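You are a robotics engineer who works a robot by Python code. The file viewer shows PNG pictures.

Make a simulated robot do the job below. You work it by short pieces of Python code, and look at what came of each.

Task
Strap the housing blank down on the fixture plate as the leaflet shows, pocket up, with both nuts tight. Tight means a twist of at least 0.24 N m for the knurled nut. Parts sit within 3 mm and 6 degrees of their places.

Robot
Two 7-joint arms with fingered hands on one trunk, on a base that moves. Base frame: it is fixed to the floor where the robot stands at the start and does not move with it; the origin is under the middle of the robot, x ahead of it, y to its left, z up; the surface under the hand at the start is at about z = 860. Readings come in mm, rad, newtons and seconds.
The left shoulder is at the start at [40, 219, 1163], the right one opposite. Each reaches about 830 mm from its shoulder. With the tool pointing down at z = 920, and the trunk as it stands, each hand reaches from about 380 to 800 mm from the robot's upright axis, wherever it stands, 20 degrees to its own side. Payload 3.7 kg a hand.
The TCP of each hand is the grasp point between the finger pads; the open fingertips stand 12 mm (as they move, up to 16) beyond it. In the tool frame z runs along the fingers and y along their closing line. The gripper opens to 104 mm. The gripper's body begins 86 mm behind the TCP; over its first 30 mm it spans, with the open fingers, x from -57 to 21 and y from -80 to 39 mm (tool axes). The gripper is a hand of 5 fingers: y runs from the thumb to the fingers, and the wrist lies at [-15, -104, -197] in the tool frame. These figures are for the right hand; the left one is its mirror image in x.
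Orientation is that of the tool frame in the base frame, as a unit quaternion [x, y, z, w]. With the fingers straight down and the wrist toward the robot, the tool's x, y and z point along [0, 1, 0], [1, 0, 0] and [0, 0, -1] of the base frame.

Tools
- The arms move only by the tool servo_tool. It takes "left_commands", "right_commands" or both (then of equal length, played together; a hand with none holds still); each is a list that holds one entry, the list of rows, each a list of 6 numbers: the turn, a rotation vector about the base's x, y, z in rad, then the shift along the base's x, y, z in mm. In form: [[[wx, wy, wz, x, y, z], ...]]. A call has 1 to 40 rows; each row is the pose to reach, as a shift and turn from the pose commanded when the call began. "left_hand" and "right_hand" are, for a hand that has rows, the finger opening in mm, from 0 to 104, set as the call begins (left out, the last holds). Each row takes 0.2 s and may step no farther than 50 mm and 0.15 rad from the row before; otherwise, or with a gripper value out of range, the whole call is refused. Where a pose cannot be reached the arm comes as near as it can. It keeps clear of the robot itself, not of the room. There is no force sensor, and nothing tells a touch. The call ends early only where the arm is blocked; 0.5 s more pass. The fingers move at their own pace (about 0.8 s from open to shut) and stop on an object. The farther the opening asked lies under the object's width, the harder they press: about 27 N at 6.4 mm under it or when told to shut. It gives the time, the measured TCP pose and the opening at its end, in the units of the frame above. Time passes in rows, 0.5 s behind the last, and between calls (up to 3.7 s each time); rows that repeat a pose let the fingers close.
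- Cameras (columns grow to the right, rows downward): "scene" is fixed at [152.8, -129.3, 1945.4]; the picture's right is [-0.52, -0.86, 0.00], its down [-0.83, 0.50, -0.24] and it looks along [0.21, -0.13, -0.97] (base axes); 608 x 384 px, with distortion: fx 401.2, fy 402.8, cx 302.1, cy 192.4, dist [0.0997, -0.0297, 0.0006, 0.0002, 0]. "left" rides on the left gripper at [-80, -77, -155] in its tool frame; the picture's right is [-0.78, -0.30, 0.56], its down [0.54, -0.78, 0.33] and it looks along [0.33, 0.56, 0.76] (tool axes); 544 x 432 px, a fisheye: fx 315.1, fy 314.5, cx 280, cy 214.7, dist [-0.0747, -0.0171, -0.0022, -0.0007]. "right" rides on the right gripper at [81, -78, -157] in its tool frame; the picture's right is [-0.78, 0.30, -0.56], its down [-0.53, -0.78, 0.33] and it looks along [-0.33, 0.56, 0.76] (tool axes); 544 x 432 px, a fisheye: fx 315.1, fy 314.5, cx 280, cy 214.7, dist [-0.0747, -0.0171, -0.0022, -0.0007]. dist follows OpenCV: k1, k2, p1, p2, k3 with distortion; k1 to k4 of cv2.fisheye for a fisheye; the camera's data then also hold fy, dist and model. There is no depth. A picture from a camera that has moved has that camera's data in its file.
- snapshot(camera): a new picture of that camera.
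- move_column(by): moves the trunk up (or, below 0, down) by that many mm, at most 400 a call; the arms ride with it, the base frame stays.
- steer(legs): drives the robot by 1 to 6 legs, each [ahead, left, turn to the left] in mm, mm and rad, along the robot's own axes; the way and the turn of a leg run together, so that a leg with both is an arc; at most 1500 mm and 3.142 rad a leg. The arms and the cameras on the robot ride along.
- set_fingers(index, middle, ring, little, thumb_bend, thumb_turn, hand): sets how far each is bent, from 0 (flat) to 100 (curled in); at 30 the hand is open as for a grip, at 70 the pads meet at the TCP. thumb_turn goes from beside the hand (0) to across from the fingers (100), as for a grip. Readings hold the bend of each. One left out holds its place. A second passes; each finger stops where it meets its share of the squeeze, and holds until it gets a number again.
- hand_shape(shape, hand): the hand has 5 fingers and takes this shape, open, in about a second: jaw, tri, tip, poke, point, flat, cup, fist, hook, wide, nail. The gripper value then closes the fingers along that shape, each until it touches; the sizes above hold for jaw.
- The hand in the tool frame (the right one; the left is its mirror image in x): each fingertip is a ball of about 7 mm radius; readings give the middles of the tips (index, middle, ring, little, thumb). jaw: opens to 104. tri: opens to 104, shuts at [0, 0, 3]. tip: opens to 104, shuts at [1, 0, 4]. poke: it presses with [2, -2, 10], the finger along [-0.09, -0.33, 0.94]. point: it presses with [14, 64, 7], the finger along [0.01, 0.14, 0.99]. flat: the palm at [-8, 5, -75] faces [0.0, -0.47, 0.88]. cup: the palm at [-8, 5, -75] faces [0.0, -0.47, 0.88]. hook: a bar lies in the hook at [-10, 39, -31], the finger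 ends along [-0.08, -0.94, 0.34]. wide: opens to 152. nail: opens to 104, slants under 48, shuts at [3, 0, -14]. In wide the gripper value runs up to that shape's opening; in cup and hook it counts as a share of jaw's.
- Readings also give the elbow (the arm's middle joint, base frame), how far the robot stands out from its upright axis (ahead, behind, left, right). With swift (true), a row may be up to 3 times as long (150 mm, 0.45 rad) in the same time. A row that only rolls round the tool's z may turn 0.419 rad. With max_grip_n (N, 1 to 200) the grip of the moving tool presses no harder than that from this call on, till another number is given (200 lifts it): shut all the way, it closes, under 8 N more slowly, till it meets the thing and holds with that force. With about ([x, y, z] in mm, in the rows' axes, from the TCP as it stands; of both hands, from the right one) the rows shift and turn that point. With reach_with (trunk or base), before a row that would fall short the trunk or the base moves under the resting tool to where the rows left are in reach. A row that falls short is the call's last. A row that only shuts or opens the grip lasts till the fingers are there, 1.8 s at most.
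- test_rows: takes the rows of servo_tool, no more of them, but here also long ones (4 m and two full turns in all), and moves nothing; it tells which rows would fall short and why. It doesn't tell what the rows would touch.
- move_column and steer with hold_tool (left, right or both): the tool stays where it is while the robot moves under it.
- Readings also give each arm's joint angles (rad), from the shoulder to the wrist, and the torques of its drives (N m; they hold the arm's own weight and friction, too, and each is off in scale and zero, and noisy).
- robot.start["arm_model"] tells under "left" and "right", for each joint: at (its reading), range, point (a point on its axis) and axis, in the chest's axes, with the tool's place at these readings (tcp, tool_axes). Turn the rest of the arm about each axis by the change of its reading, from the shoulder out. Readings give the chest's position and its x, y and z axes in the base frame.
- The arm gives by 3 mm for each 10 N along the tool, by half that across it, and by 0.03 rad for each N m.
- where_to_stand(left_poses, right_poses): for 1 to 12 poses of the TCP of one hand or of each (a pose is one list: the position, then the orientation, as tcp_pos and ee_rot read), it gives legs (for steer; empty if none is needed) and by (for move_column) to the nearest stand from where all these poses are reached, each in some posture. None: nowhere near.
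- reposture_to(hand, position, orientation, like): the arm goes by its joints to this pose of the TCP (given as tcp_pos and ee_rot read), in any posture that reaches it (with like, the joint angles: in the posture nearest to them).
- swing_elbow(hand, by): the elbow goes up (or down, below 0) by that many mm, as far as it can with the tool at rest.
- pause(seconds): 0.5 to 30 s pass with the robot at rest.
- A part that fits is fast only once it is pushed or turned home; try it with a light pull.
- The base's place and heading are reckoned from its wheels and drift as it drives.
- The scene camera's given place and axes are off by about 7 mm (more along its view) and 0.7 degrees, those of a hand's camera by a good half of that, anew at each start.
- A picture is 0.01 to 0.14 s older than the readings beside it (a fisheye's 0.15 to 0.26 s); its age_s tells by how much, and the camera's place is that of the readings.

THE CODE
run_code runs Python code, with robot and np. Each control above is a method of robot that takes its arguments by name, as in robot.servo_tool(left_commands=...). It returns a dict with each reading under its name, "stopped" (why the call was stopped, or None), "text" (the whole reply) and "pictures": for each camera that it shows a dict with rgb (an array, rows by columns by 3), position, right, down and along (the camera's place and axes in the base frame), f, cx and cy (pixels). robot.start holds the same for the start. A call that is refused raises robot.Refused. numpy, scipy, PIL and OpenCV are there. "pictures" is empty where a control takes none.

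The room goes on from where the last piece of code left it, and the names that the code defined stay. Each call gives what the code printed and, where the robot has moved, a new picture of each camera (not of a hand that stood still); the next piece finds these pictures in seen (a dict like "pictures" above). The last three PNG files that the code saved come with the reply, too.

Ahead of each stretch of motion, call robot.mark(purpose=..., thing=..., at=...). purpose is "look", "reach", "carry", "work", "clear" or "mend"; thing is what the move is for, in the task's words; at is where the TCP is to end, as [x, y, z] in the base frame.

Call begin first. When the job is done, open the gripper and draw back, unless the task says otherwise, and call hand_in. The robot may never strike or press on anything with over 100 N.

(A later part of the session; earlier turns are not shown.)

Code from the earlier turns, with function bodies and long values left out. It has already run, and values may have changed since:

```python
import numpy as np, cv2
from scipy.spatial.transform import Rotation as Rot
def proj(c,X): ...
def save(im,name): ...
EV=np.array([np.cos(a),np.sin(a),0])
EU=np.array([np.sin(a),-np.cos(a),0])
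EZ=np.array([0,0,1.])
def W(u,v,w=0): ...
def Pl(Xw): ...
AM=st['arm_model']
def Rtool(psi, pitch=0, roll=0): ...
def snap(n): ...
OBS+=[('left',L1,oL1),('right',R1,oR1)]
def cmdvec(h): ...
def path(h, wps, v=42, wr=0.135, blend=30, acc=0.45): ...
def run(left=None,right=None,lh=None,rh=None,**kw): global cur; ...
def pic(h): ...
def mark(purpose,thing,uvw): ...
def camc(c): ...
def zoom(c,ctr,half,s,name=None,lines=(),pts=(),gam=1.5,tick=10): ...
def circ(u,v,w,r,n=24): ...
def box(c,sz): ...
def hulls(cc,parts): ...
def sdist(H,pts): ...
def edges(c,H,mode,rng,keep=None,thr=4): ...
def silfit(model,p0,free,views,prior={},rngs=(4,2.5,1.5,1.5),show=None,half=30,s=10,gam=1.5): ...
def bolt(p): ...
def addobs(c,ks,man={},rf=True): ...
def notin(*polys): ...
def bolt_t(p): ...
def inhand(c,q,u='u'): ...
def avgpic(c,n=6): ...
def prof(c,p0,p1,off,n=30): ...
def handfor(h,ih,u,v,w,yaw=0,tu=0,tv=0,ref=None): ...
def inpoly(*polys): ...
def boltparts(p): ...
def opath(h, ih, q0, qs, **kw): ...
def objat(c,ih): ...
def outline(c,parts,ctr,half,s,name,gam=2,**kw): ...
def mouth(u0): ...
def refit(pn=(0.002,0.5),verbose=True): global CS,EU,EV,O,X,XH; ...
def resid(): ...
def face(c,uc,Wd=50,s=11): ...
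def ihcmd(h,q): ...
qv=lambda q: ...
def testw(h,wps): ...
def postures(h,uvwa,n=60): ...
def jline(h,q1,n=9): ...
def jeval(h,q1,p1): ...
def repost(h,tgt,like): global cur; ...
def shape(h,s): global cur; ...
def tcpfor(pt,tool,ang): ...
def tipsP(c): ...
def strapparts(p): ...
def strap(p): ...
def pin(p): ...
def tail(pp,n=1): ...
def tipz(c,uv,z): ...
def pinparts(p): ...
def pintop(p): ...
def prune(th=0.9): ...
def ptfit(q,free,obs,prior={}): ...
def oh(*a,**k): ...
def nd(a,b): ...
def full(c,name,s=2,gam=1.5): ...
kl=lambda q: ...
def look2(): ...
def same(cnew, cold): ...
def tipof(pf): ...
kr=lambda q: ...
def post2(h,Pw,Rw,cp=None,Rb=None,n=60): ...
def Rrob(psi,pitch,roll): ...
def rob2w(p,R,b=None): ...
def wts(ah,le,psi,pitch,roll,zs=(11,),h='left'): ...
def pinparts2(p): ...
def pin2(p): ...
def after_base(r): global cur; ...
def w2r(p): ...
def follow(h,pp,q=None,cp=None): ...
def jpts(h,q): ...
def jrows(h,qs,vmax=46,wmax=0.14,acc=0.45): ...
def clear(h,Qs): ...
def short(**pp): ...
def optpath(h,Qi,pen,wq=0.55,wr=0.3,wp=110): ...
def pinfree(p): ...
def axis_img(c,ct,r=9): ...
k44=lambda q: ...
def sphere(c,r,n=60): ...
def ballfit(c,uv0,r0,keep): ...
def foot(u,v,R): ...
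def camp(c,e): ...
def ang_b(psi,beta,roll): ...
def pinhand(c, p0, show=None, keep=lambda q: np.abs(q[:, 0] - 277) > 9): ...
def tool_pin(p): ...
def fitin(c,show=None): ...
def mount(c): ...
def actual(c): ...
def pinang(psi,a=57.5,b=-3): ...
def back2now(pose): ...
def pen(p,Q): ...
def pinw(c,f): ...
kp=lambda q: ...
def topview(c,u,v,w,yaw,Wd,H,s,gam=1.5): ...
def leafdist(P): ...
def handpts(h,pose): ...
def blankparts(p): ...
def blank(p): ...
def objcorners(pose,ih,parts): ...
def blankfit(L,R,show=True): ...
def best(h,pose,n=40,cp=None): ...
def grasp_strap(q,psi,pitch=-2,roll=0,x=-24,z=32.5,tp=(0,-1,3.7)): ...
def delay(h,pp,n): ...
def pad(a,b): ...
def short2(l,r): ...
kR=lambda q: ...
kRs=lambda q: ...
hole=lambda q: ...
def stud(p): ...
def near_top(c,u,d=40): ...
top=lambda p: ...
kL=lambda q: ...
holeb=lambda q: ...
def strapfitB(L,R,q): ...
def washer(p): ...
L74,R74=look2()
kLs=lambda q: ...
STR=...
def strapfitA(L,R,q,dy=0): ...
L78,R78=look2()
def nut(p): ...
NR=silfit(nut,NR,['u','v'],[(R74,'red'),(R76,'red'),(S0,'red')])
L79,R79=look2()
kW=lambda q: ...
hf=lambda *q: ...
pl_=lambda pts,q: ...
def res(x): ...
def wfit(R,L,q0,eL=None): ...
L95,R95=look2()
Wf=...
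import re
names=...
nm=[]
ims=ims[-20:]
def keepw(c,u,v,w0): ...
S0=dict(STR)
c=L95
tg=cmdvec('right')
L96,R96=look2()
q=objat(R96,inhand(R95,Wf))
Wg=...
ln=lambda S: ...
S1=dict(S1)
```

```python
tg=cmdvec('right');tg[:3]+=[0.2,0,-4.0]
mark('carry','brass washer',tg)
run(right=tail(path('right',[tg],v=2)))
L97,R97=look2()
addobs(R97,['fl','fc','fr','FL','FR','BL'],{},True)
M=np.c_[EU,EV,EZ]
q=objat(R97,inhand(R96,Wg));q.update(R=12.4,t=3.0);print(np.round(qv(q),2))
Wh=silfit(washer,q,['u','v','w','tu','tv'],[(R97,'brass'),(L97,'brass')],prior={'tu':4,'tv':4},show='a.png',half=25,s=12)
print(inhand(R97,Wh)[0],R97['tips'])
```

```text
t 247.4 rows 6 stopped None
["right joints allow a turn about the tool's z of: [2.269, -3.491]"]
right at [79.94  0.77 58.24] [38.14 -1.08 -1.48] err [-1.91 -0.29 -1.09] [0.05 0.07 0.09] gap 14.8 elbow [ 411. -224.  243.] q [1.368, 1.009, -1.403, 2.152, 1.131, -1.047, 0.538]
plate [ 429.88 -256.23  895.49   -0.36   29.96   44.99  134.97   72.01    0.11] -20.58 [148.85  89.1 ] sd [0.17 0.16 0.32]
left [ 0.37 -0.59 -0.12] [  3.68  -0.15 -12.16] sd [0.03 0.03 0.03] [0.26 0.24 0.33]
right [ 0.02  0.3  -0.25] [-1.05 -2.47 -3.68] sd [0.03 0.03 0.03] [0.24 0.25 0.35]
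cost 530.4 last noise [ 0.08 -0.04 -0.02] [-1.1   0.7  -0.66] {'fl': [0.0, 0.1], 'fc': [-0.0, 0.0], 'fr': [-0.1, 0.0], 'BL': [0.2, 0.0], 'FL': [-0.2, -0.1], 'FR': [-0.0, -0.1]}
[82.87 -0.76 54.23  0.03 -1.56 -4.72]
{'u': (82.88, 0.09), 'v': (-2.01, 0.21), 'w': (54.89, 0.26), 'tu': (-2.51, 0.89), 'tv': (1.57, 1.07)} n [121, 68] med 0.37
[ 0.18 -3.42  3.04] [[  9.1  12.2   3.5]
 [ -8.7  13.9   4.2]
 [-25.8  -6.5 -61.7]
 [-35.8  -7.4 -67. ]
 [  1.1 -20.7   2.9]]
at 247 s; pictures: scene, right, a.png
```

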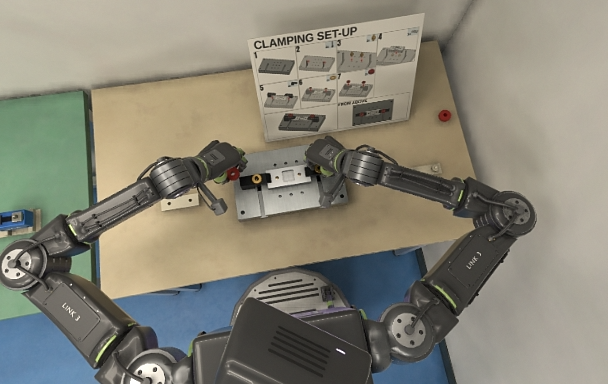

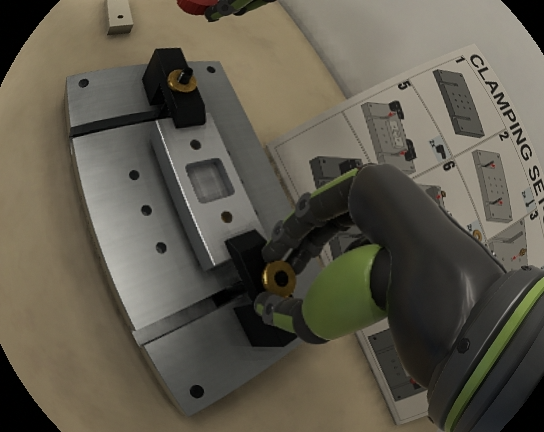

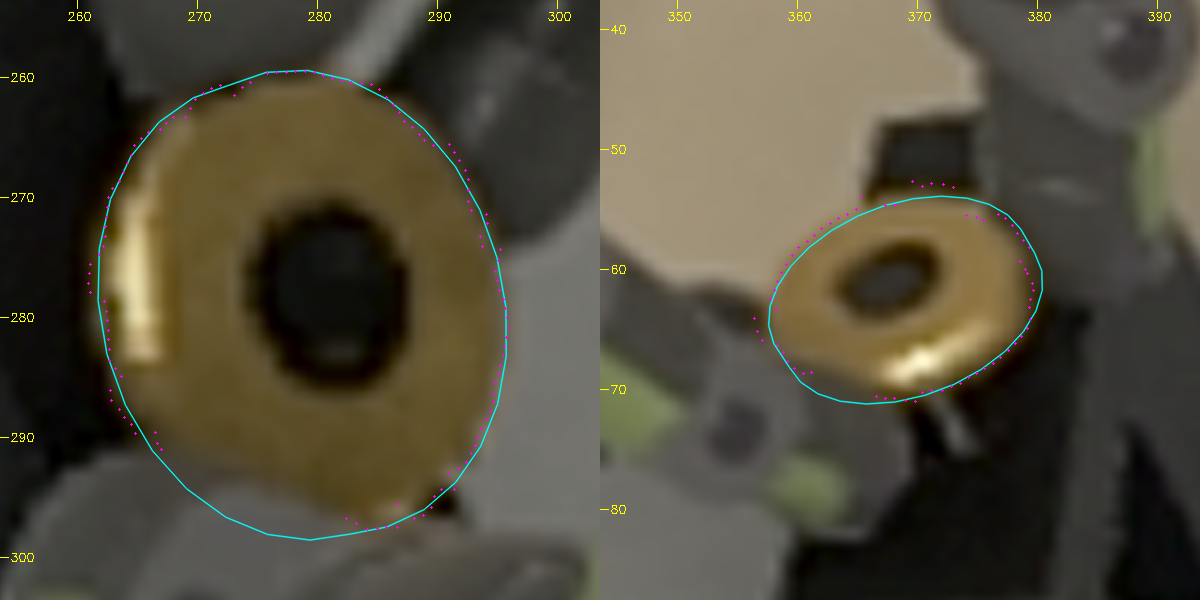

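```python
tg=cmdvec('right');tg[:3]+=[-0.9,0.7,-2.8]
mark('carry','brass washer',tg)
run(right=tail(path('right',[tg],v=2.5)))
L98,R98=look2()
q=objat(R98,inhand(R97,Wh));q.update(R=12.4,t=3.0);print(np.round(qv(q),2))
Wi=silfit(washer,q,['u','v','w','tu','tv'],[(R98,'brass'),(L98,'brass')],prior={'tu':4,'tv':4},show='a.png',half=25,s=12)
print(inhand(R98,Wi)[0],R98['tips'])
```

```text
t 248.5 rows 5 stopped None
["right joints allow a turn about the tool's z of: [2.269, -3.491]"]
right at [79.82  0.4  56.31] [38.13 -1.08 -1.48] err [-1.1  -1.34 -0.19] [0.05 0.07 0.09] gap 14.8 elbow [ 406. -224.  240.] q [1.363, 1.005, -1.407, 2.15, 1.124, -1.044, 0.539]
[81.64 -1.49 52.46  0.02 -2.5   1.59]
{'u': (81.63, 0.09), 'v': (-2.16, 0.21), 'w': (53.25, 0.27), 'tu': (-3.58, 0.74), 'tv': (0.06, 0.99)} n [121, 66] med 0.35
[ 0.58 -3.92  2.23] [[  9.1  12.2   3.5]
 [ -8.7  13.9   4.2]
 [-25.8  -6.5 -61.7]
 [-35.8  -7.4 -67. ]
 [  1.1 -20.7   2.9]]
at 249 s; pictures: scene, a.png
```

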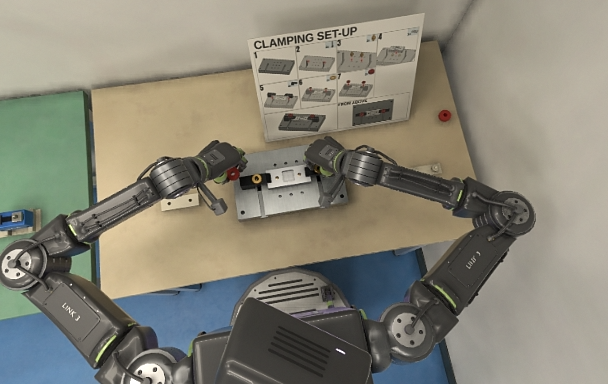

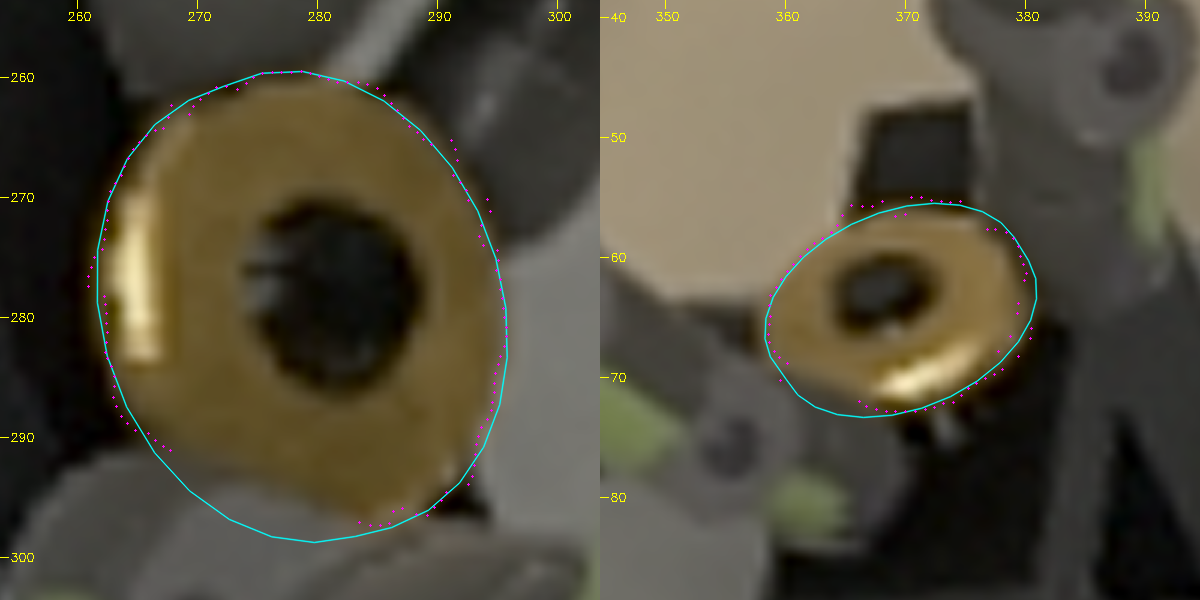

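```python
hl=tcpfor((-82.2,0.1,66),(0.2,-1.9,14.1),(90,-2,0));print(hl)
pl=path('left',[np.r_[-100,3,100,60,-2,0],hl],v=10,blend=8);print(len(pl),short(left=pl))
for ps in (100,110,120): print(ps,short(left=path('left',[np.r_[hl[:3],ps,-2,0]],wr=0.5)))
for ps in (-180,-200,-215,-230,-245): print(ps,short(left=path('left',[np.r_[hl[:2],65,ps,-2,0]],wr=0.4)))
print(NR)
for ps in (0,15,30):
    t=tcpfor((NR['u'],NR['v'],-36.3),(0,0,14.5),(ps,-2,0));R=M.T@Rtool(ps,-2,0)
    print(ps,t,'wrist',t[:3]+R@[-15,-104,-197],'cam',t[:3]+R@[81,-78,-157],'knuck',t[:3]+R@[24,74,-60],t[:3]+R@[-58,60,-60],best('right',t))
S=pic('scene');avgpic(S,3);zoom(S,(440,130),60,8,'a.png')
```

```text
[-83.61   0.3   80.16  90.    -2.     0.  ]
21 every row is in reach
100 every row is in reach
110 every row is in reach
120 every row is in reach
-180 every row is in reach
-200 every row is in reach
-215 every row is in reach
-230 every row is in reach
-245 every row is in reach
{'u': np.float64(477.114880788219), 'v': np.float64(122.04370593440433), 'w': -36.3, 'R': np.float64(15.816978910529285), 't': np.float64(14.215179908289068)}
0 [477.11 121.54 -21.81   0.    -2.     0.  ] wrist [492.11  10.73 171.44] cam [396.11  38.11 132.37] knuck [453.11 193.4   40.74] [535.11 179.41  40.25] (1.01, [0.78, 1.03, -0.56, 1.04, 1.25, -0.96, -0.25], [416.0, -273.0, 165.0])
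15 [477.25 121.55 -21.81  15.    -2.     0.  ] wrist [520.41  18.4  171.44] cam [420.6   20.   132.37] knuck [435.46 184.76  40.74] [518.29 192.46  40.25] (0.81, [0.81, 0.87, -0.23, 0.85, 1.2, -1.19, -0.74], [390.0, -243.0, 145.0])
30 [477.37 121.61 -21.81  30.    -2.     0.  ] wrist [545.76  33.14 171.44] cam [448.94   8.85 132.37] knuck [420.65 171.84  40.74] [498.66 200.72  40.25] (0.48, [1.09, 0.57, 0.71, 0.51, 0.27, -1.5, -1.36], [333.0, -169.0, 169.0])
a.png x0,y0,s 380 70 8
at 249 s; pictures: scene, a.png
```

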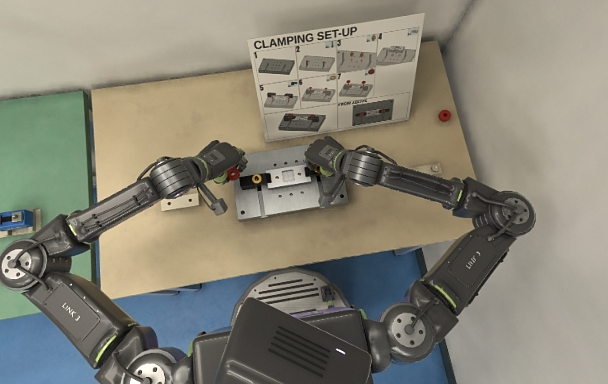

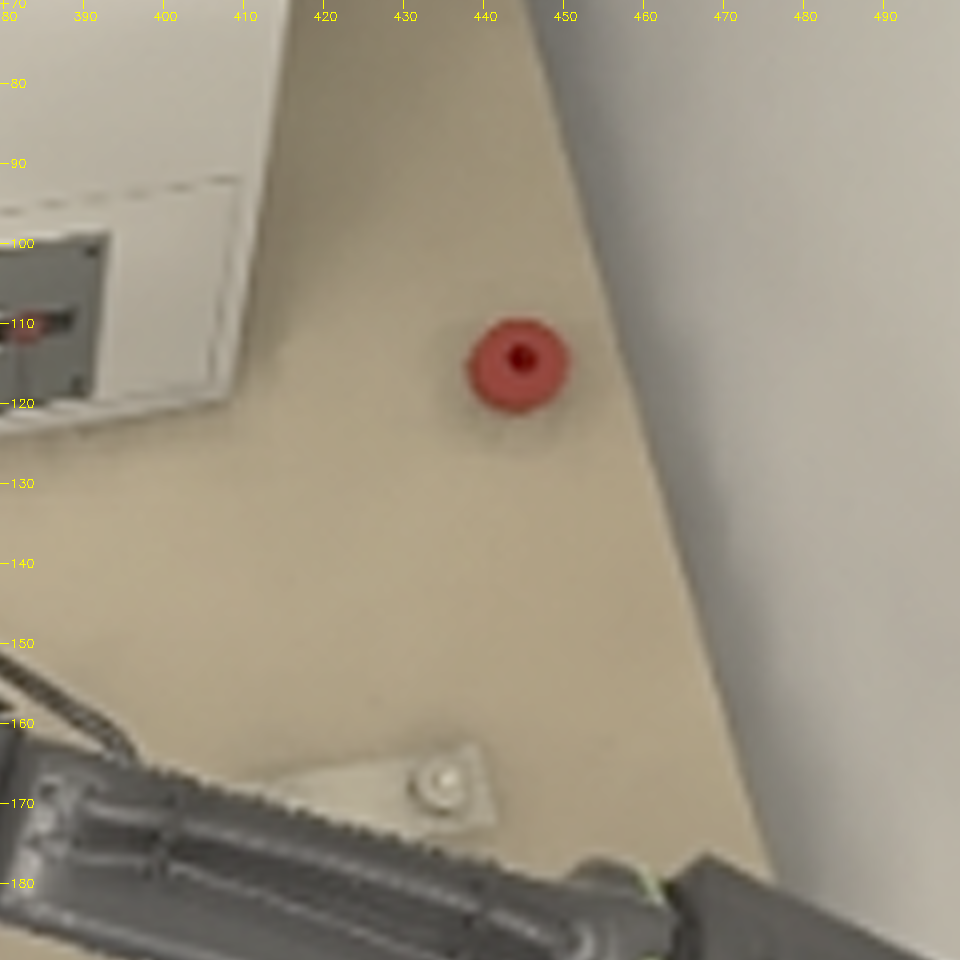

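```python
print(AM['left']['range'])
pl=path('left',[np.r_[-105,3,100,50,-2,0],np.r_[hl[:2],88,85,-2,0],hl],v=10,blend=8)
pp=np.vstack([pl,[np.r_[-82,0,70,ps,-2,0] for ps in np.arange(90,-250,-10)]])
for p,o in list(zip(pp,follow('left',pp)))[::3]:
    rg=np.array(AM['left']['range']);print(np.round(p[:4]),np.round(o[0],2),round(o[1],4),np.round(o[2]),np.round(o[3]),round(np.minimum(o[0]-rg[:,0],rg[:,1]-o[0]).min(),2))
hr=tcpfor((NR['u'],NR['v'],-36.3+32),(0,-1,14.5),(0,-2,0))
c0=cmdvec('right')
pr=tail(delay('right',path('right',[dict(p=c0+[0,0,50,0,0,0],v=22),(330,30,110,15,-2,0),np.r_[hr[:2],65,hr[3:]],dict(p=hr,v=22)],v=44,blend=35),3))
print(len(pr),len(pl),short(right=pr))
for p in pr[::2]:
    H=handpts('right',p);print(np.round(p[:4]),round(leafdist(np.array(list(H.values()))).min()),round(H['wr'][0]))
```

```text
[[-1.15192, 2.96706], [-0.40143, 2.56563], [-2.56563, 2.56563], [0.03491, 2.51327], [-2.86234, 2.86234], [-2.00713, 2.00713], [-3.00197, 3.00197]]
[-135.   10.  100.  -48.] [ 1.5   0.79 -1.42  2.04  1.28 -1.06  0.47] 0.0 [-498. -163.  260.] [-228.  -53.  294.] 0.48
[-129.    8.  100.  -29.] [ 1.52  0.71 -1.45  2.12  1.04 -1.26  0.97] 0.0 [-479. -148.  264.] [-195.  -82.  294.] 0.39
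[-122.    7.  100.   -6.] [ 1.54  0.57 -1.47  2.13  0.92 -1.57  1.43] 0.0 [-440. -123.  268.] [-148. -102.  294.] 0.39
[-115.    5.  100.   17.] [ 1.54  0.39 -1.48  2.04  0.92 -1.87  1.81] 0.0 [-390. -101.  268.] [ -98. -106.  294.] 0.14
[-108.    4.  100.   39.] [ 1.69  0.24 -1.64  1.88  1.16 -1.96  2.24] 0.0 [-342.  -91.  312.] [-49. -92. 293.] 0.05
[-98.   2.  96.  62.] [ 1.81  0.08 -1.78  1.66  1.44 -1.96  2.58] 0.0 [-294.  -92.  344.] [ -7. -64. 290.] 0.05
[-85.   0.  87.  84.] [ 1.84 -0.05 -1.88  1.42  1.7  -1.96  2.84] 0.0 [-251.  -96.  352.] [ 24. -26. 281.] 0.05
[-82.   0.  70.  90.] [ 1.81 -0.08 -1.92  1.35  1.75 -1.94  2.91] 0.0 [-242.  -95.  342.] [ 29. -15. 264.] 0.06
[-82.   0.  70.  60.] [ 1.88 -0.   -1.93  1.64  1.52 -1.79  2.61] 0.0 [-268.  -98.  362.] [  7. -69. 264.] 0.21
[-82.   0.  70.  30.] [ 1.93  0.13 -1.96  1.89  1.28 -1.58  2.29] 0.0 [-310. -103.  378.] [ -39. -104.  264.] 0.43
[-82.   0.  70.   0.] [ 1.96  0.31 -2.    2.06  1.06 -1.28  1.9 ] 0.0 [-366. -113.  382.] [ -97. -111.  264.] 0.45
[-82.   0.  70. -30.] [ 1.97  0.48 -2.05  2.08  1.01 -0.88  1.37] 0.0 [-418. -131.  377.] [-151.  -89.  264.] 0.43
[-82.   0.  70. -60.] [ 2.03  0.53 -2.17  1.96  1.53 -0.46  0.44] 0.0 [-432. -142.  388.] [-186.  -43.  264.] 0.4
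[-82.   0.  70. -90.] [ 1.77  0.57 -1.87  1.72  2.11 -0.77 -0.66] 0.0 [-443. -128.  323.] [-193.   15.  264.] 0.69
[ -82.    0.   70. -120.] [ 1.64  0.44 -1.72  1.44  2.3  -1.2  -1.26] 0.0 [-404. -107.  292.] [-171.   69.  264.] 0.57
[ -82.    0.   70. -150.] [ 1.61  0.25 -1.68  1.16  2.32 -1.59 -1.72] 0.0 [-344.  -90.  284.] [-125.  104.  264.] 0.41
[ -82.    0.   70. -180.] [ 1.61  0.06 -1.7   0.96  2.23 -1.9  -2.16] 0.0 [-284.  -85.  285.] [-67. 111. 264.] 0.11
[ -82.    0.   70. -210.] [ 1.76 -0.1  -2.    0.93  2.28 -1.96 -2.69] 0.0 [-236.  -93.  324.] [-13.  89. 264.] 0.05
[ -82.    0.   70. -240.] [ 1.78 -0.08 -1.93  1.2   2.01 -1.96 -2.95] 0.0567 [-241.  -94.  333.] [ 18.  26. 264.] 0.05
20 21 every row is in reach
[81.  2. 57. 38.] 150 155
[81.  2. 57. 38.] 150 155
[81.  2. 76. 38.] 160 155
[125.   7. 107.  34.] 172 195
[213.  17. 108.  26.] 166 272
[301.  27. 110.  18.] 161 348
[379.  61.  95.  10.] 124 413
[451. 106.  73.   3.] 94 471
[477. 123.  30.   0.] 90 492
[477. 123.  10.   0.] 86 492
at 249 s; pictures: scene
```

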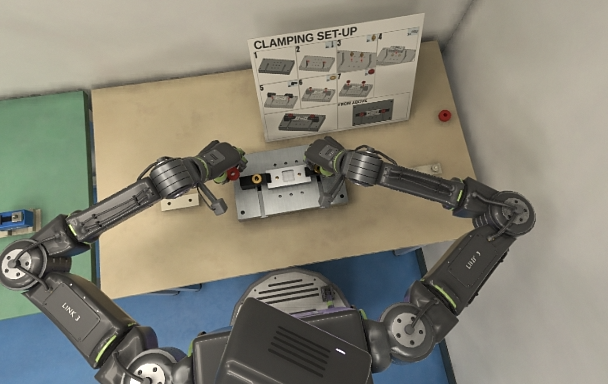

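```python
hl=tcpfor((-82.2,0.1,66),(0.2,-1.9,14.1),(75,-2,0))
pl=tail(path('left',[np.r_[-100,3,100,40,-2,0],np.r_[hl[:2],90,68,-2,0],hl],v=10,blend=8))
print(short2(pl,pr))
mark('clear','brass washer',cmdvec('right')+[0,0,50,0,0,0])
robot.mark(purpose='reach',thing='knurled nut',at=[float(x) for x in W(*hr[:3])])
run(left=pl,right=pr,rh=48)
L99,R99=look2()
full(L99,'a.png');full(R99,'b.png')
```

```text
['every row is in reach']
t 253.3 rows 20 stopped None
["left joints allow a turn about the tool's z of: [5.411, -0.873]", "right joints allow a turn about the tool's z of: [2.094, -0.698]"]
left at [-83.71   1.81  79.21] [74.95 -2.32  0.26] err [-0.2   1.15 -0.95] [-0.17  0.38 -0.05] gap 24.6 elbow [-261.  -92.  353.] q [1.852, -0.021, -1.892, 1.515, 1.632, -1.913, 2.756]
right at [476.   122.45   9.91] [-0.04 -2.   -0.13] err [-1.11 -0.08 -0.32] [ 0.   -0.13 -0.04] gap 47.9 elbow [ 441. -277.  239.] q [1.281, 1.206, -1.368, 1.129, 1.585, -0.784, -0.124]
at 253 s; pictures: scene, right, left, a.png, b.png
```

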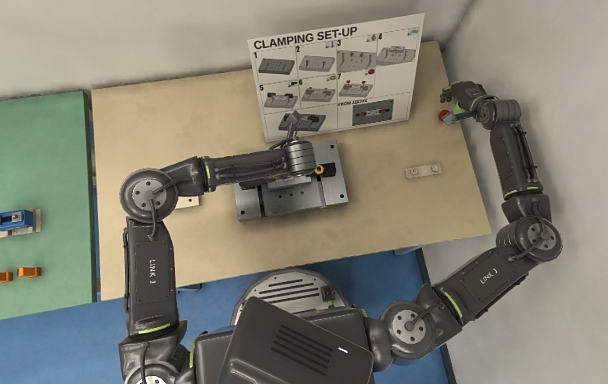

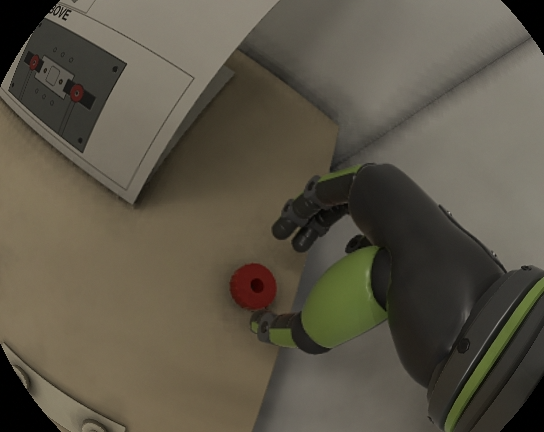

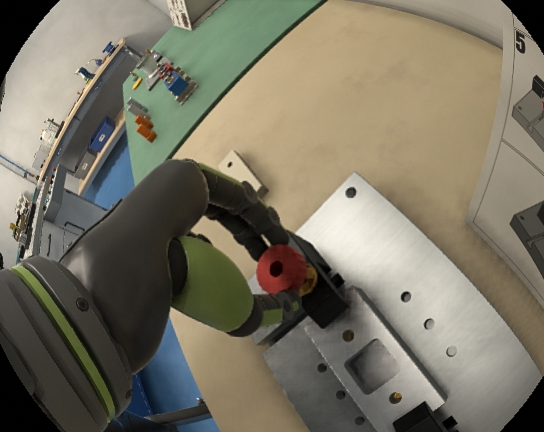

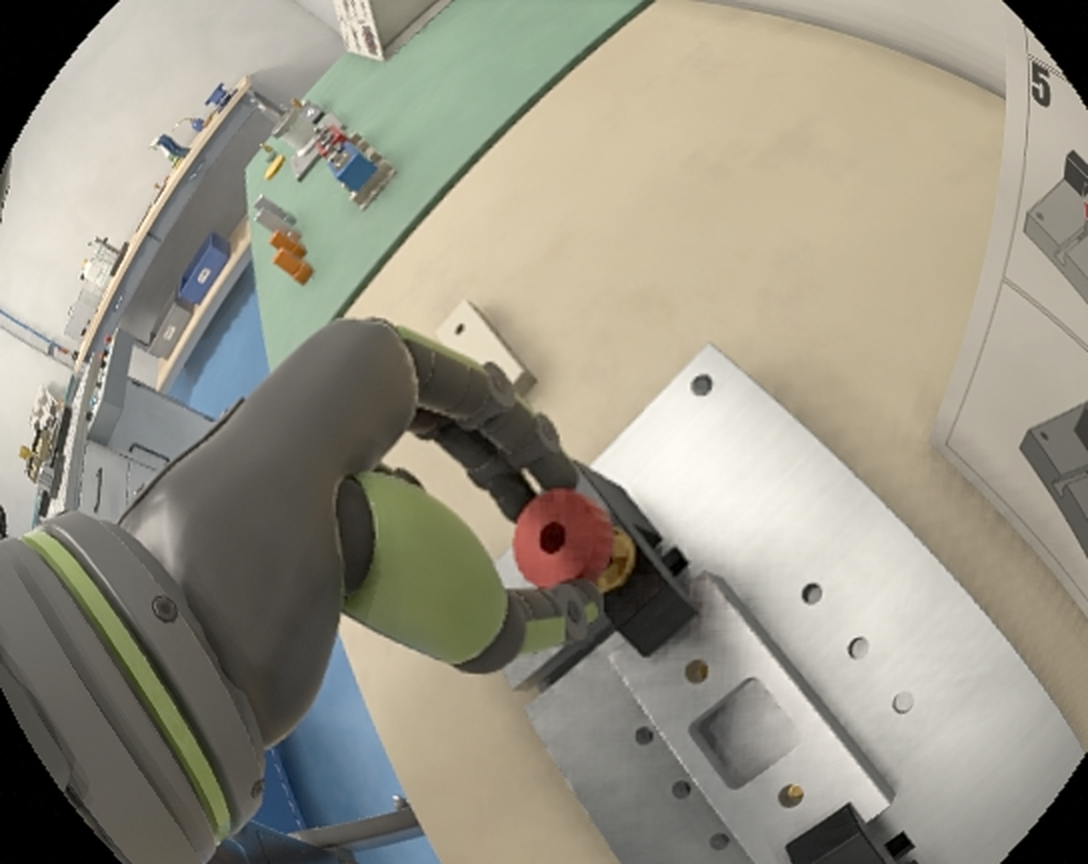

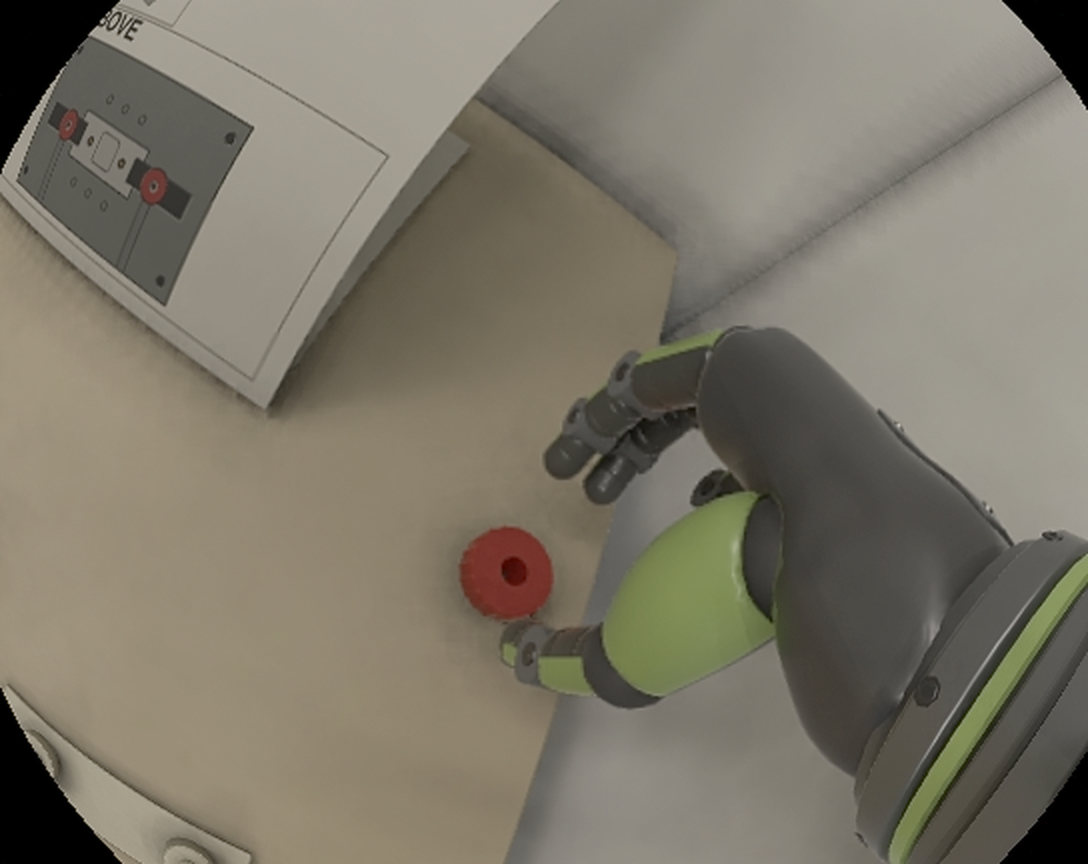

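```python
Na=silfit(nut,dict(NR),['u','v'],[(R99,'red')],show='a.png')
Nb=silfit(nut,dict(Na),['u','v','w'],[(R99,'red')])
er=Pl(actual(R99)[0])-cmdvec('right')[:3];print(er,Pl(R99['tcp'])-cmdvec('right')[:3])
S=pic('scene');avgpic(S,3);zoom(S,(320,172),25,16,'b.png',gam=1.5)
```

```text
{'u': (478.59, 0.1), 'v': (120.51, 0.1)} n [154] med 0.43
{'u': (476.21, 0.25), 'v': (118.77, 0.23), 'w': (-31.43, 0.53)} n [177] med 0.3
[-0.33 -1.5   0.47] [-1.11 -0.08 -0.32]
b.png x0,y0,s 295 147 16
at 253 s; pictures: a.png, b.png
```

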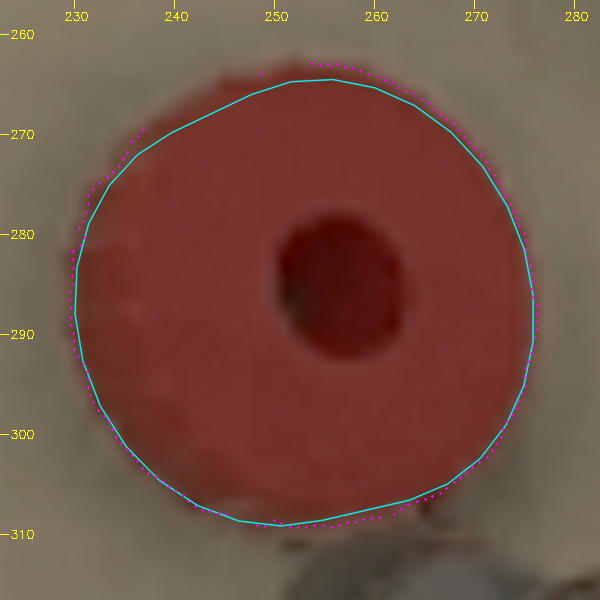

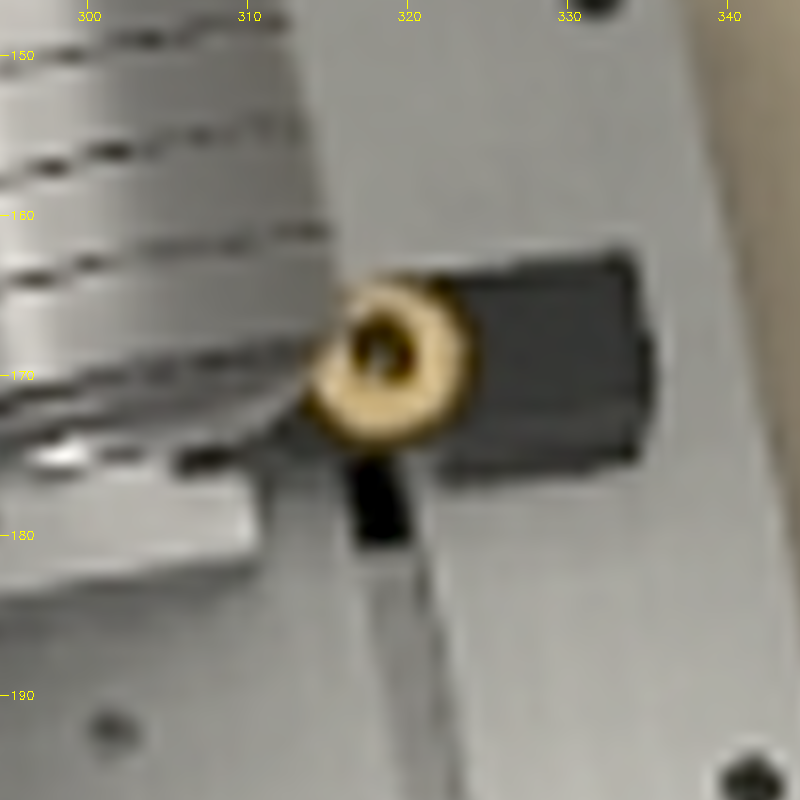

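```python
tg=tcpfor((477.9,120.0,-36.3),(0,-1,17.5),(0,-2,0));tg[:3]-=[-0.7,-0.8,0.1]
mark('reach','knurled nut',tg)
run(right=tail(path('right',[tg],v=14)))
R100=pic('right');avgpic(R100,3)
Nc=silfit(nut,dict(Na),['u','v'],[(R100,'red')],show='a.png');print(inhand(R100,Nc)[0])
Nd=silfit(nut,dict(Nc),['u','v','w'],[(R100,'red')]);print(inhand(R100,Nd)[0])
Nf=silfit(nut,dict(Nc),['u','v','w','R'],[(R100,'red'),(R99,'red')]);print(inhand(R100,Nf)[0])
print(Pl(actual(R100)[0])-cmdvec('right')[:3],R100['tips'])
zoom(R100,(275,275),70,6,'b.png')
```

```text
t 255.0 rows 6 stopped None
["right joints allow a turn about the tool's z of: [2.094, -0.698]"]
right at [477.78 119.71 -20.79] [-0.04 -2.   -0.13] err [-0.82 -1.48 -1.91] [ 0.   -0.13 -0.04] gap 47.9 elbow [ 437. -277.  227.] q [1.215, 1.187, -1.365, 1.098, 1.604, -0.717, -0.154]
{'u': (478.3, 0.07), 'v': (120.73, 0.08)} n [177] med 0.32
[-0.26 -0.14 15.47]
{'u': (477.08, 0.22), 'v': (119.7, 0.21), 'w': (-34.08, 0.41)} n [195] med 0.31
[ 0.95 -1.09 13.21]
{'u': (479.44, 0.39), 'v': (122.09, 0.39), 'w': (-38.79, 0.81), 'R': (16.5, 0.1)} n [205, 180] med 0.3
[-1.39  1.13 18.01]
[-0.58 -0.9  -1.96] [[  9.3  31.5   4.3]
 [ -9.1  31.4   3.9]
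 [-24.9  -7.1 -54.6]
 [-35.7  -8.2 -62.6]
 [  0.1 -33.5   3.2]]
b.png x0,y0,s 205 205 6
at 255 s; pictures: scene, right, a.png, b.png
```

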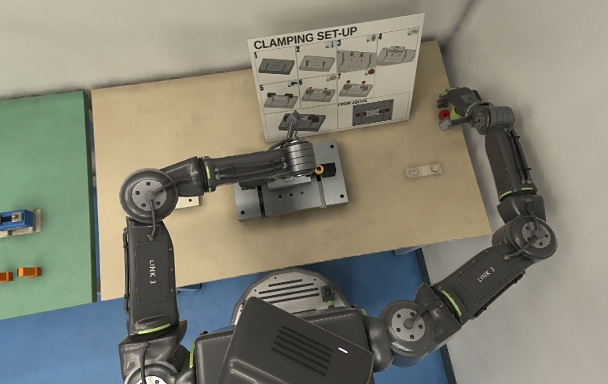

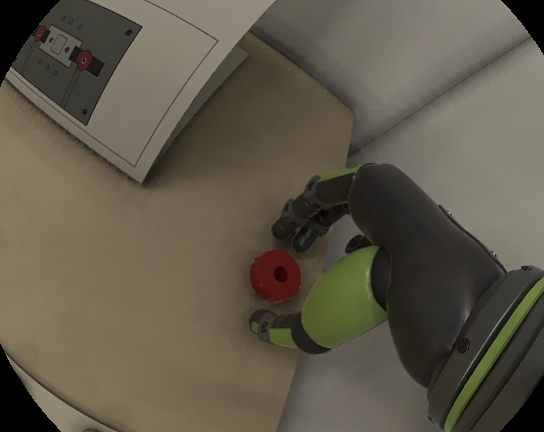

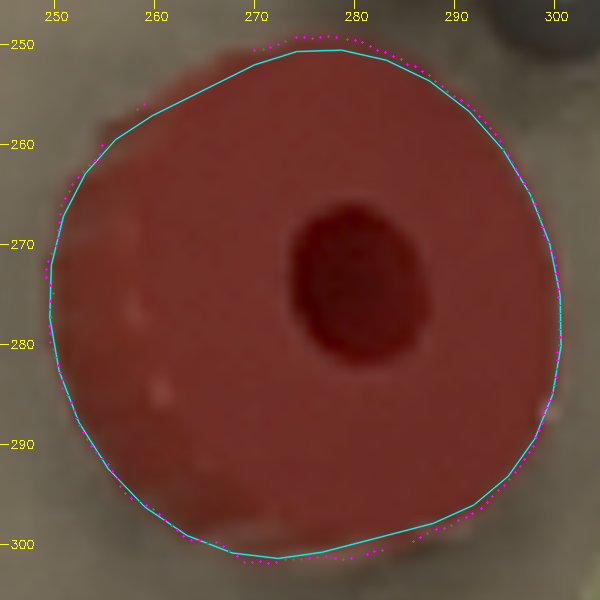

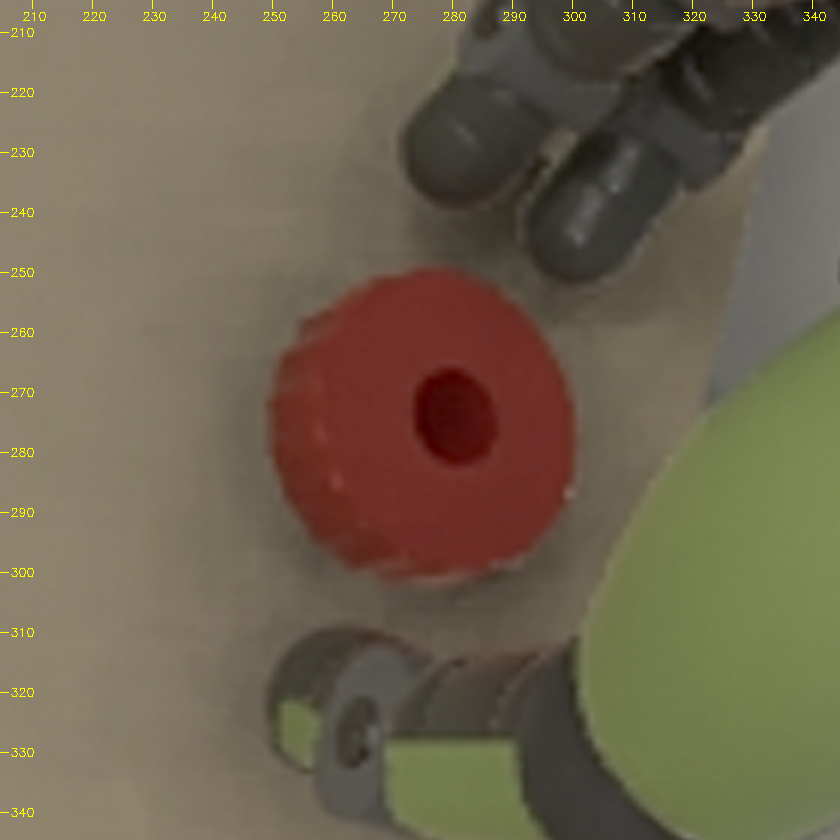

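```python
tg=cmdvec('right');tg[:3]+=[0.2,0.6,-1.0]
mark('reach','knurled nut',tg)
run(right=[tg]*5,rh=0,max_grip_n=7)
R101=pic('right');avgpic(R101,3)
Nc=silfit(nut,dict(Nc),['u','v'],[(R101,'red')],show='a.png');print(inhand(R101,Nc)[0],R101['tips'])
c0=cmdvec('right')
wr_=np.r_[185,-15,100,55,-2,0]
pr=tail(path('right',[dict(p=c0+[0,0,55,0,0,0],v=18),(420,60,90,12,-2,0),wr_],v=40,blend=35))
print(len(pr),short(right=pr))
for p in pr[::2]:
    H=handpts('right',p);print(np.round(p[:4]),round(leafdist(np.array(list(H.values()))).min()),round(H['wr'][0]))
print({k:np.round(v) for k,v in handpts('right',wr_).items()})
print({k:np.round(v) for k,v in handpts('left',cmdvec('left')).items()})
Rr=M.T@Rtool(*wr_[3:]);d=Rr.T@(np.array([-82,0,60])-wr_[:3])-[81,-78,-157];print(np.linalg.norm(d),[d@np.array(a)/np.linalg.norm(d) for a in([-0.78,0.30,-0.56],[-0.53,-0.78,0.33],[-0.33,0.56,0.76])])
```

```text
t 256.4 rows 5 stopped None
["right joints allow a turn about the tool's z of: [1.92, -0.524]"]
right at [477.76 122.05 -20.99] [-0.1  -0.04  0.25] err [-1.04  0.26 -1.11] [ 0.04  0.25 -0.1 ] gap 25.1 elbow [ 436. -271.  226.] q [1.229, 1.157, -1.363, 1.051, 1.616, -0.77, -0.175]
{'u': (479.41, 0.09), 'v': (121.84, 0.08)} n [153] med 0.39
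[-0.63  0.92 15.93] [[  8.9  18.3   4.3]
 [ -8.8  18.6   3.8]
 [-25.5  -7.6 -59. ]
 [-35.9  -8.  -64.5]
 [  0.3 -23.3   3.3]]
15 every row is in reach
[479. 122. -16.   0.] 83 494
[479. 122.  13.   0.] 87 494
[455.  97.  57.   5.] 94 479
[401.  55.  90.  15.] 127 445
[327.  30.  94.  29.] 146 394
[254.   7.  97.  42.] 164 339
[193. -12. 100.  54.] 181 291
[185. -15. 100.  55.] 184 284
{'cam': array([ 210., -135.,  265.]), 'kn': array([149.,  -2., 171.]), 'kn2': array([184.,  40., 176.]), 'wr': array([284., -66., 293.]), 'tip': array([185., -15.,  97.])}
{'cam': array([ 22.,  54., 249.]), 'kn': array([-117.,   20.,  152.]), 'kn2': array([-126.,  -34.,  156.]), 'wr': array([ 20., -43., 273.]), 'tip': array([-84.,   1.,  77.])}
371.28771950339 [np.float64(-0.18934936053847898), np.float64(-0.5415077639170823), np.float64(0.8244175181943455)]
at 256 s; pictures: scene, right, a.png
```

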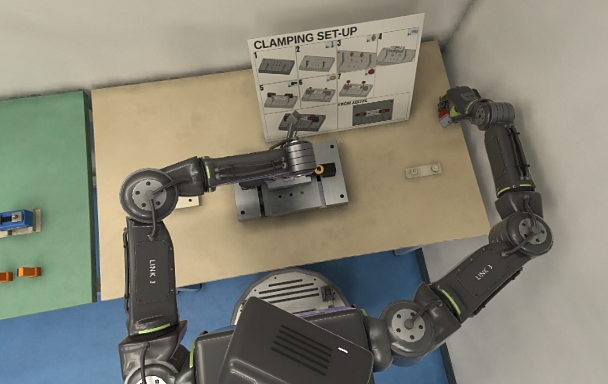

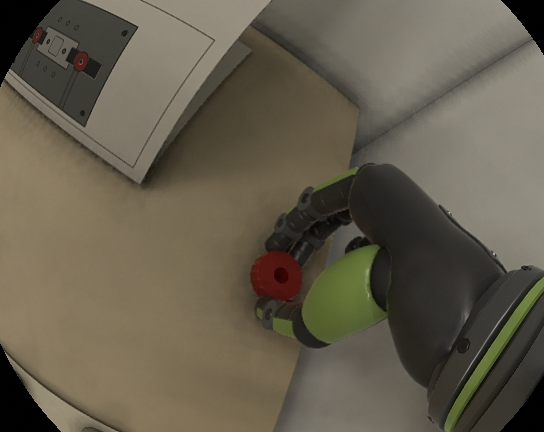

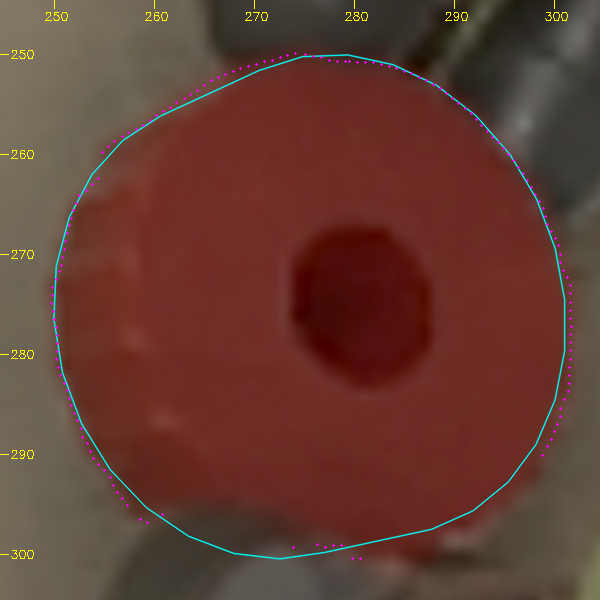

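```python
def angles(R):
    a=Rot.from_matrix(Rtool(0,0,0).T@R).as_euler('xyz',degrees=True);return np.array([-a[2],a[0],a[1]])
print(angles(Rtool(75,-2,1)),angles(Rtool(0,-2,1)),cmdvec('left'),cmdvec('right'))
c0=cmdvec('right')
wr_=np.r_[185,-15,100,58,0,0]
pr=tail(path('right',[dict(p=c0+[0,0,55,0,0,0],v=18),(420,60,90,12,0,0),wr_],v=40,blend=35))
print(short(right=pr))
mark('carry','knurled nut',wr_)
run(right=pr)
L102,R102=look2();avgpic(R102,3)
full(R102,'b.png')
save(np.hstack([zoom(L102,(-82,0,62),40,7,gam=1.7),zoom(R102,(-82,0,62),28,10,gam=1.7)]),'a.png')
zoom(R102,(82,0,45),40,10,'c.png',gam=1.7)
```

```text
[75. -2.  1.] [-0. -2.  1.] [-83.51   0.66  80.16  75.    -2.     0.  ] [478.8  121.79 -19.88   0.    -0.     0.  ]
every row is in reach
t 260.2 rows 15 stopped None
["right joints allow a turn about the tool's z of: [2.094, -2.793]"]
right at [181.97 -16.47  97.41] [57.96  0.26  0.  ] err [-3.03 -1.47 -2.59] [-0.14 -0.22 -0.04] gap 24.4 elbow [ 447. -293.  260.] q [1.44, 1.269, -1.328, 1.983, 1.789, -1.086, -0.347]
c.png x0,y0,s 206 130 10
at 260 s; pictures: scene, right, b.png, a.png, c.png
```

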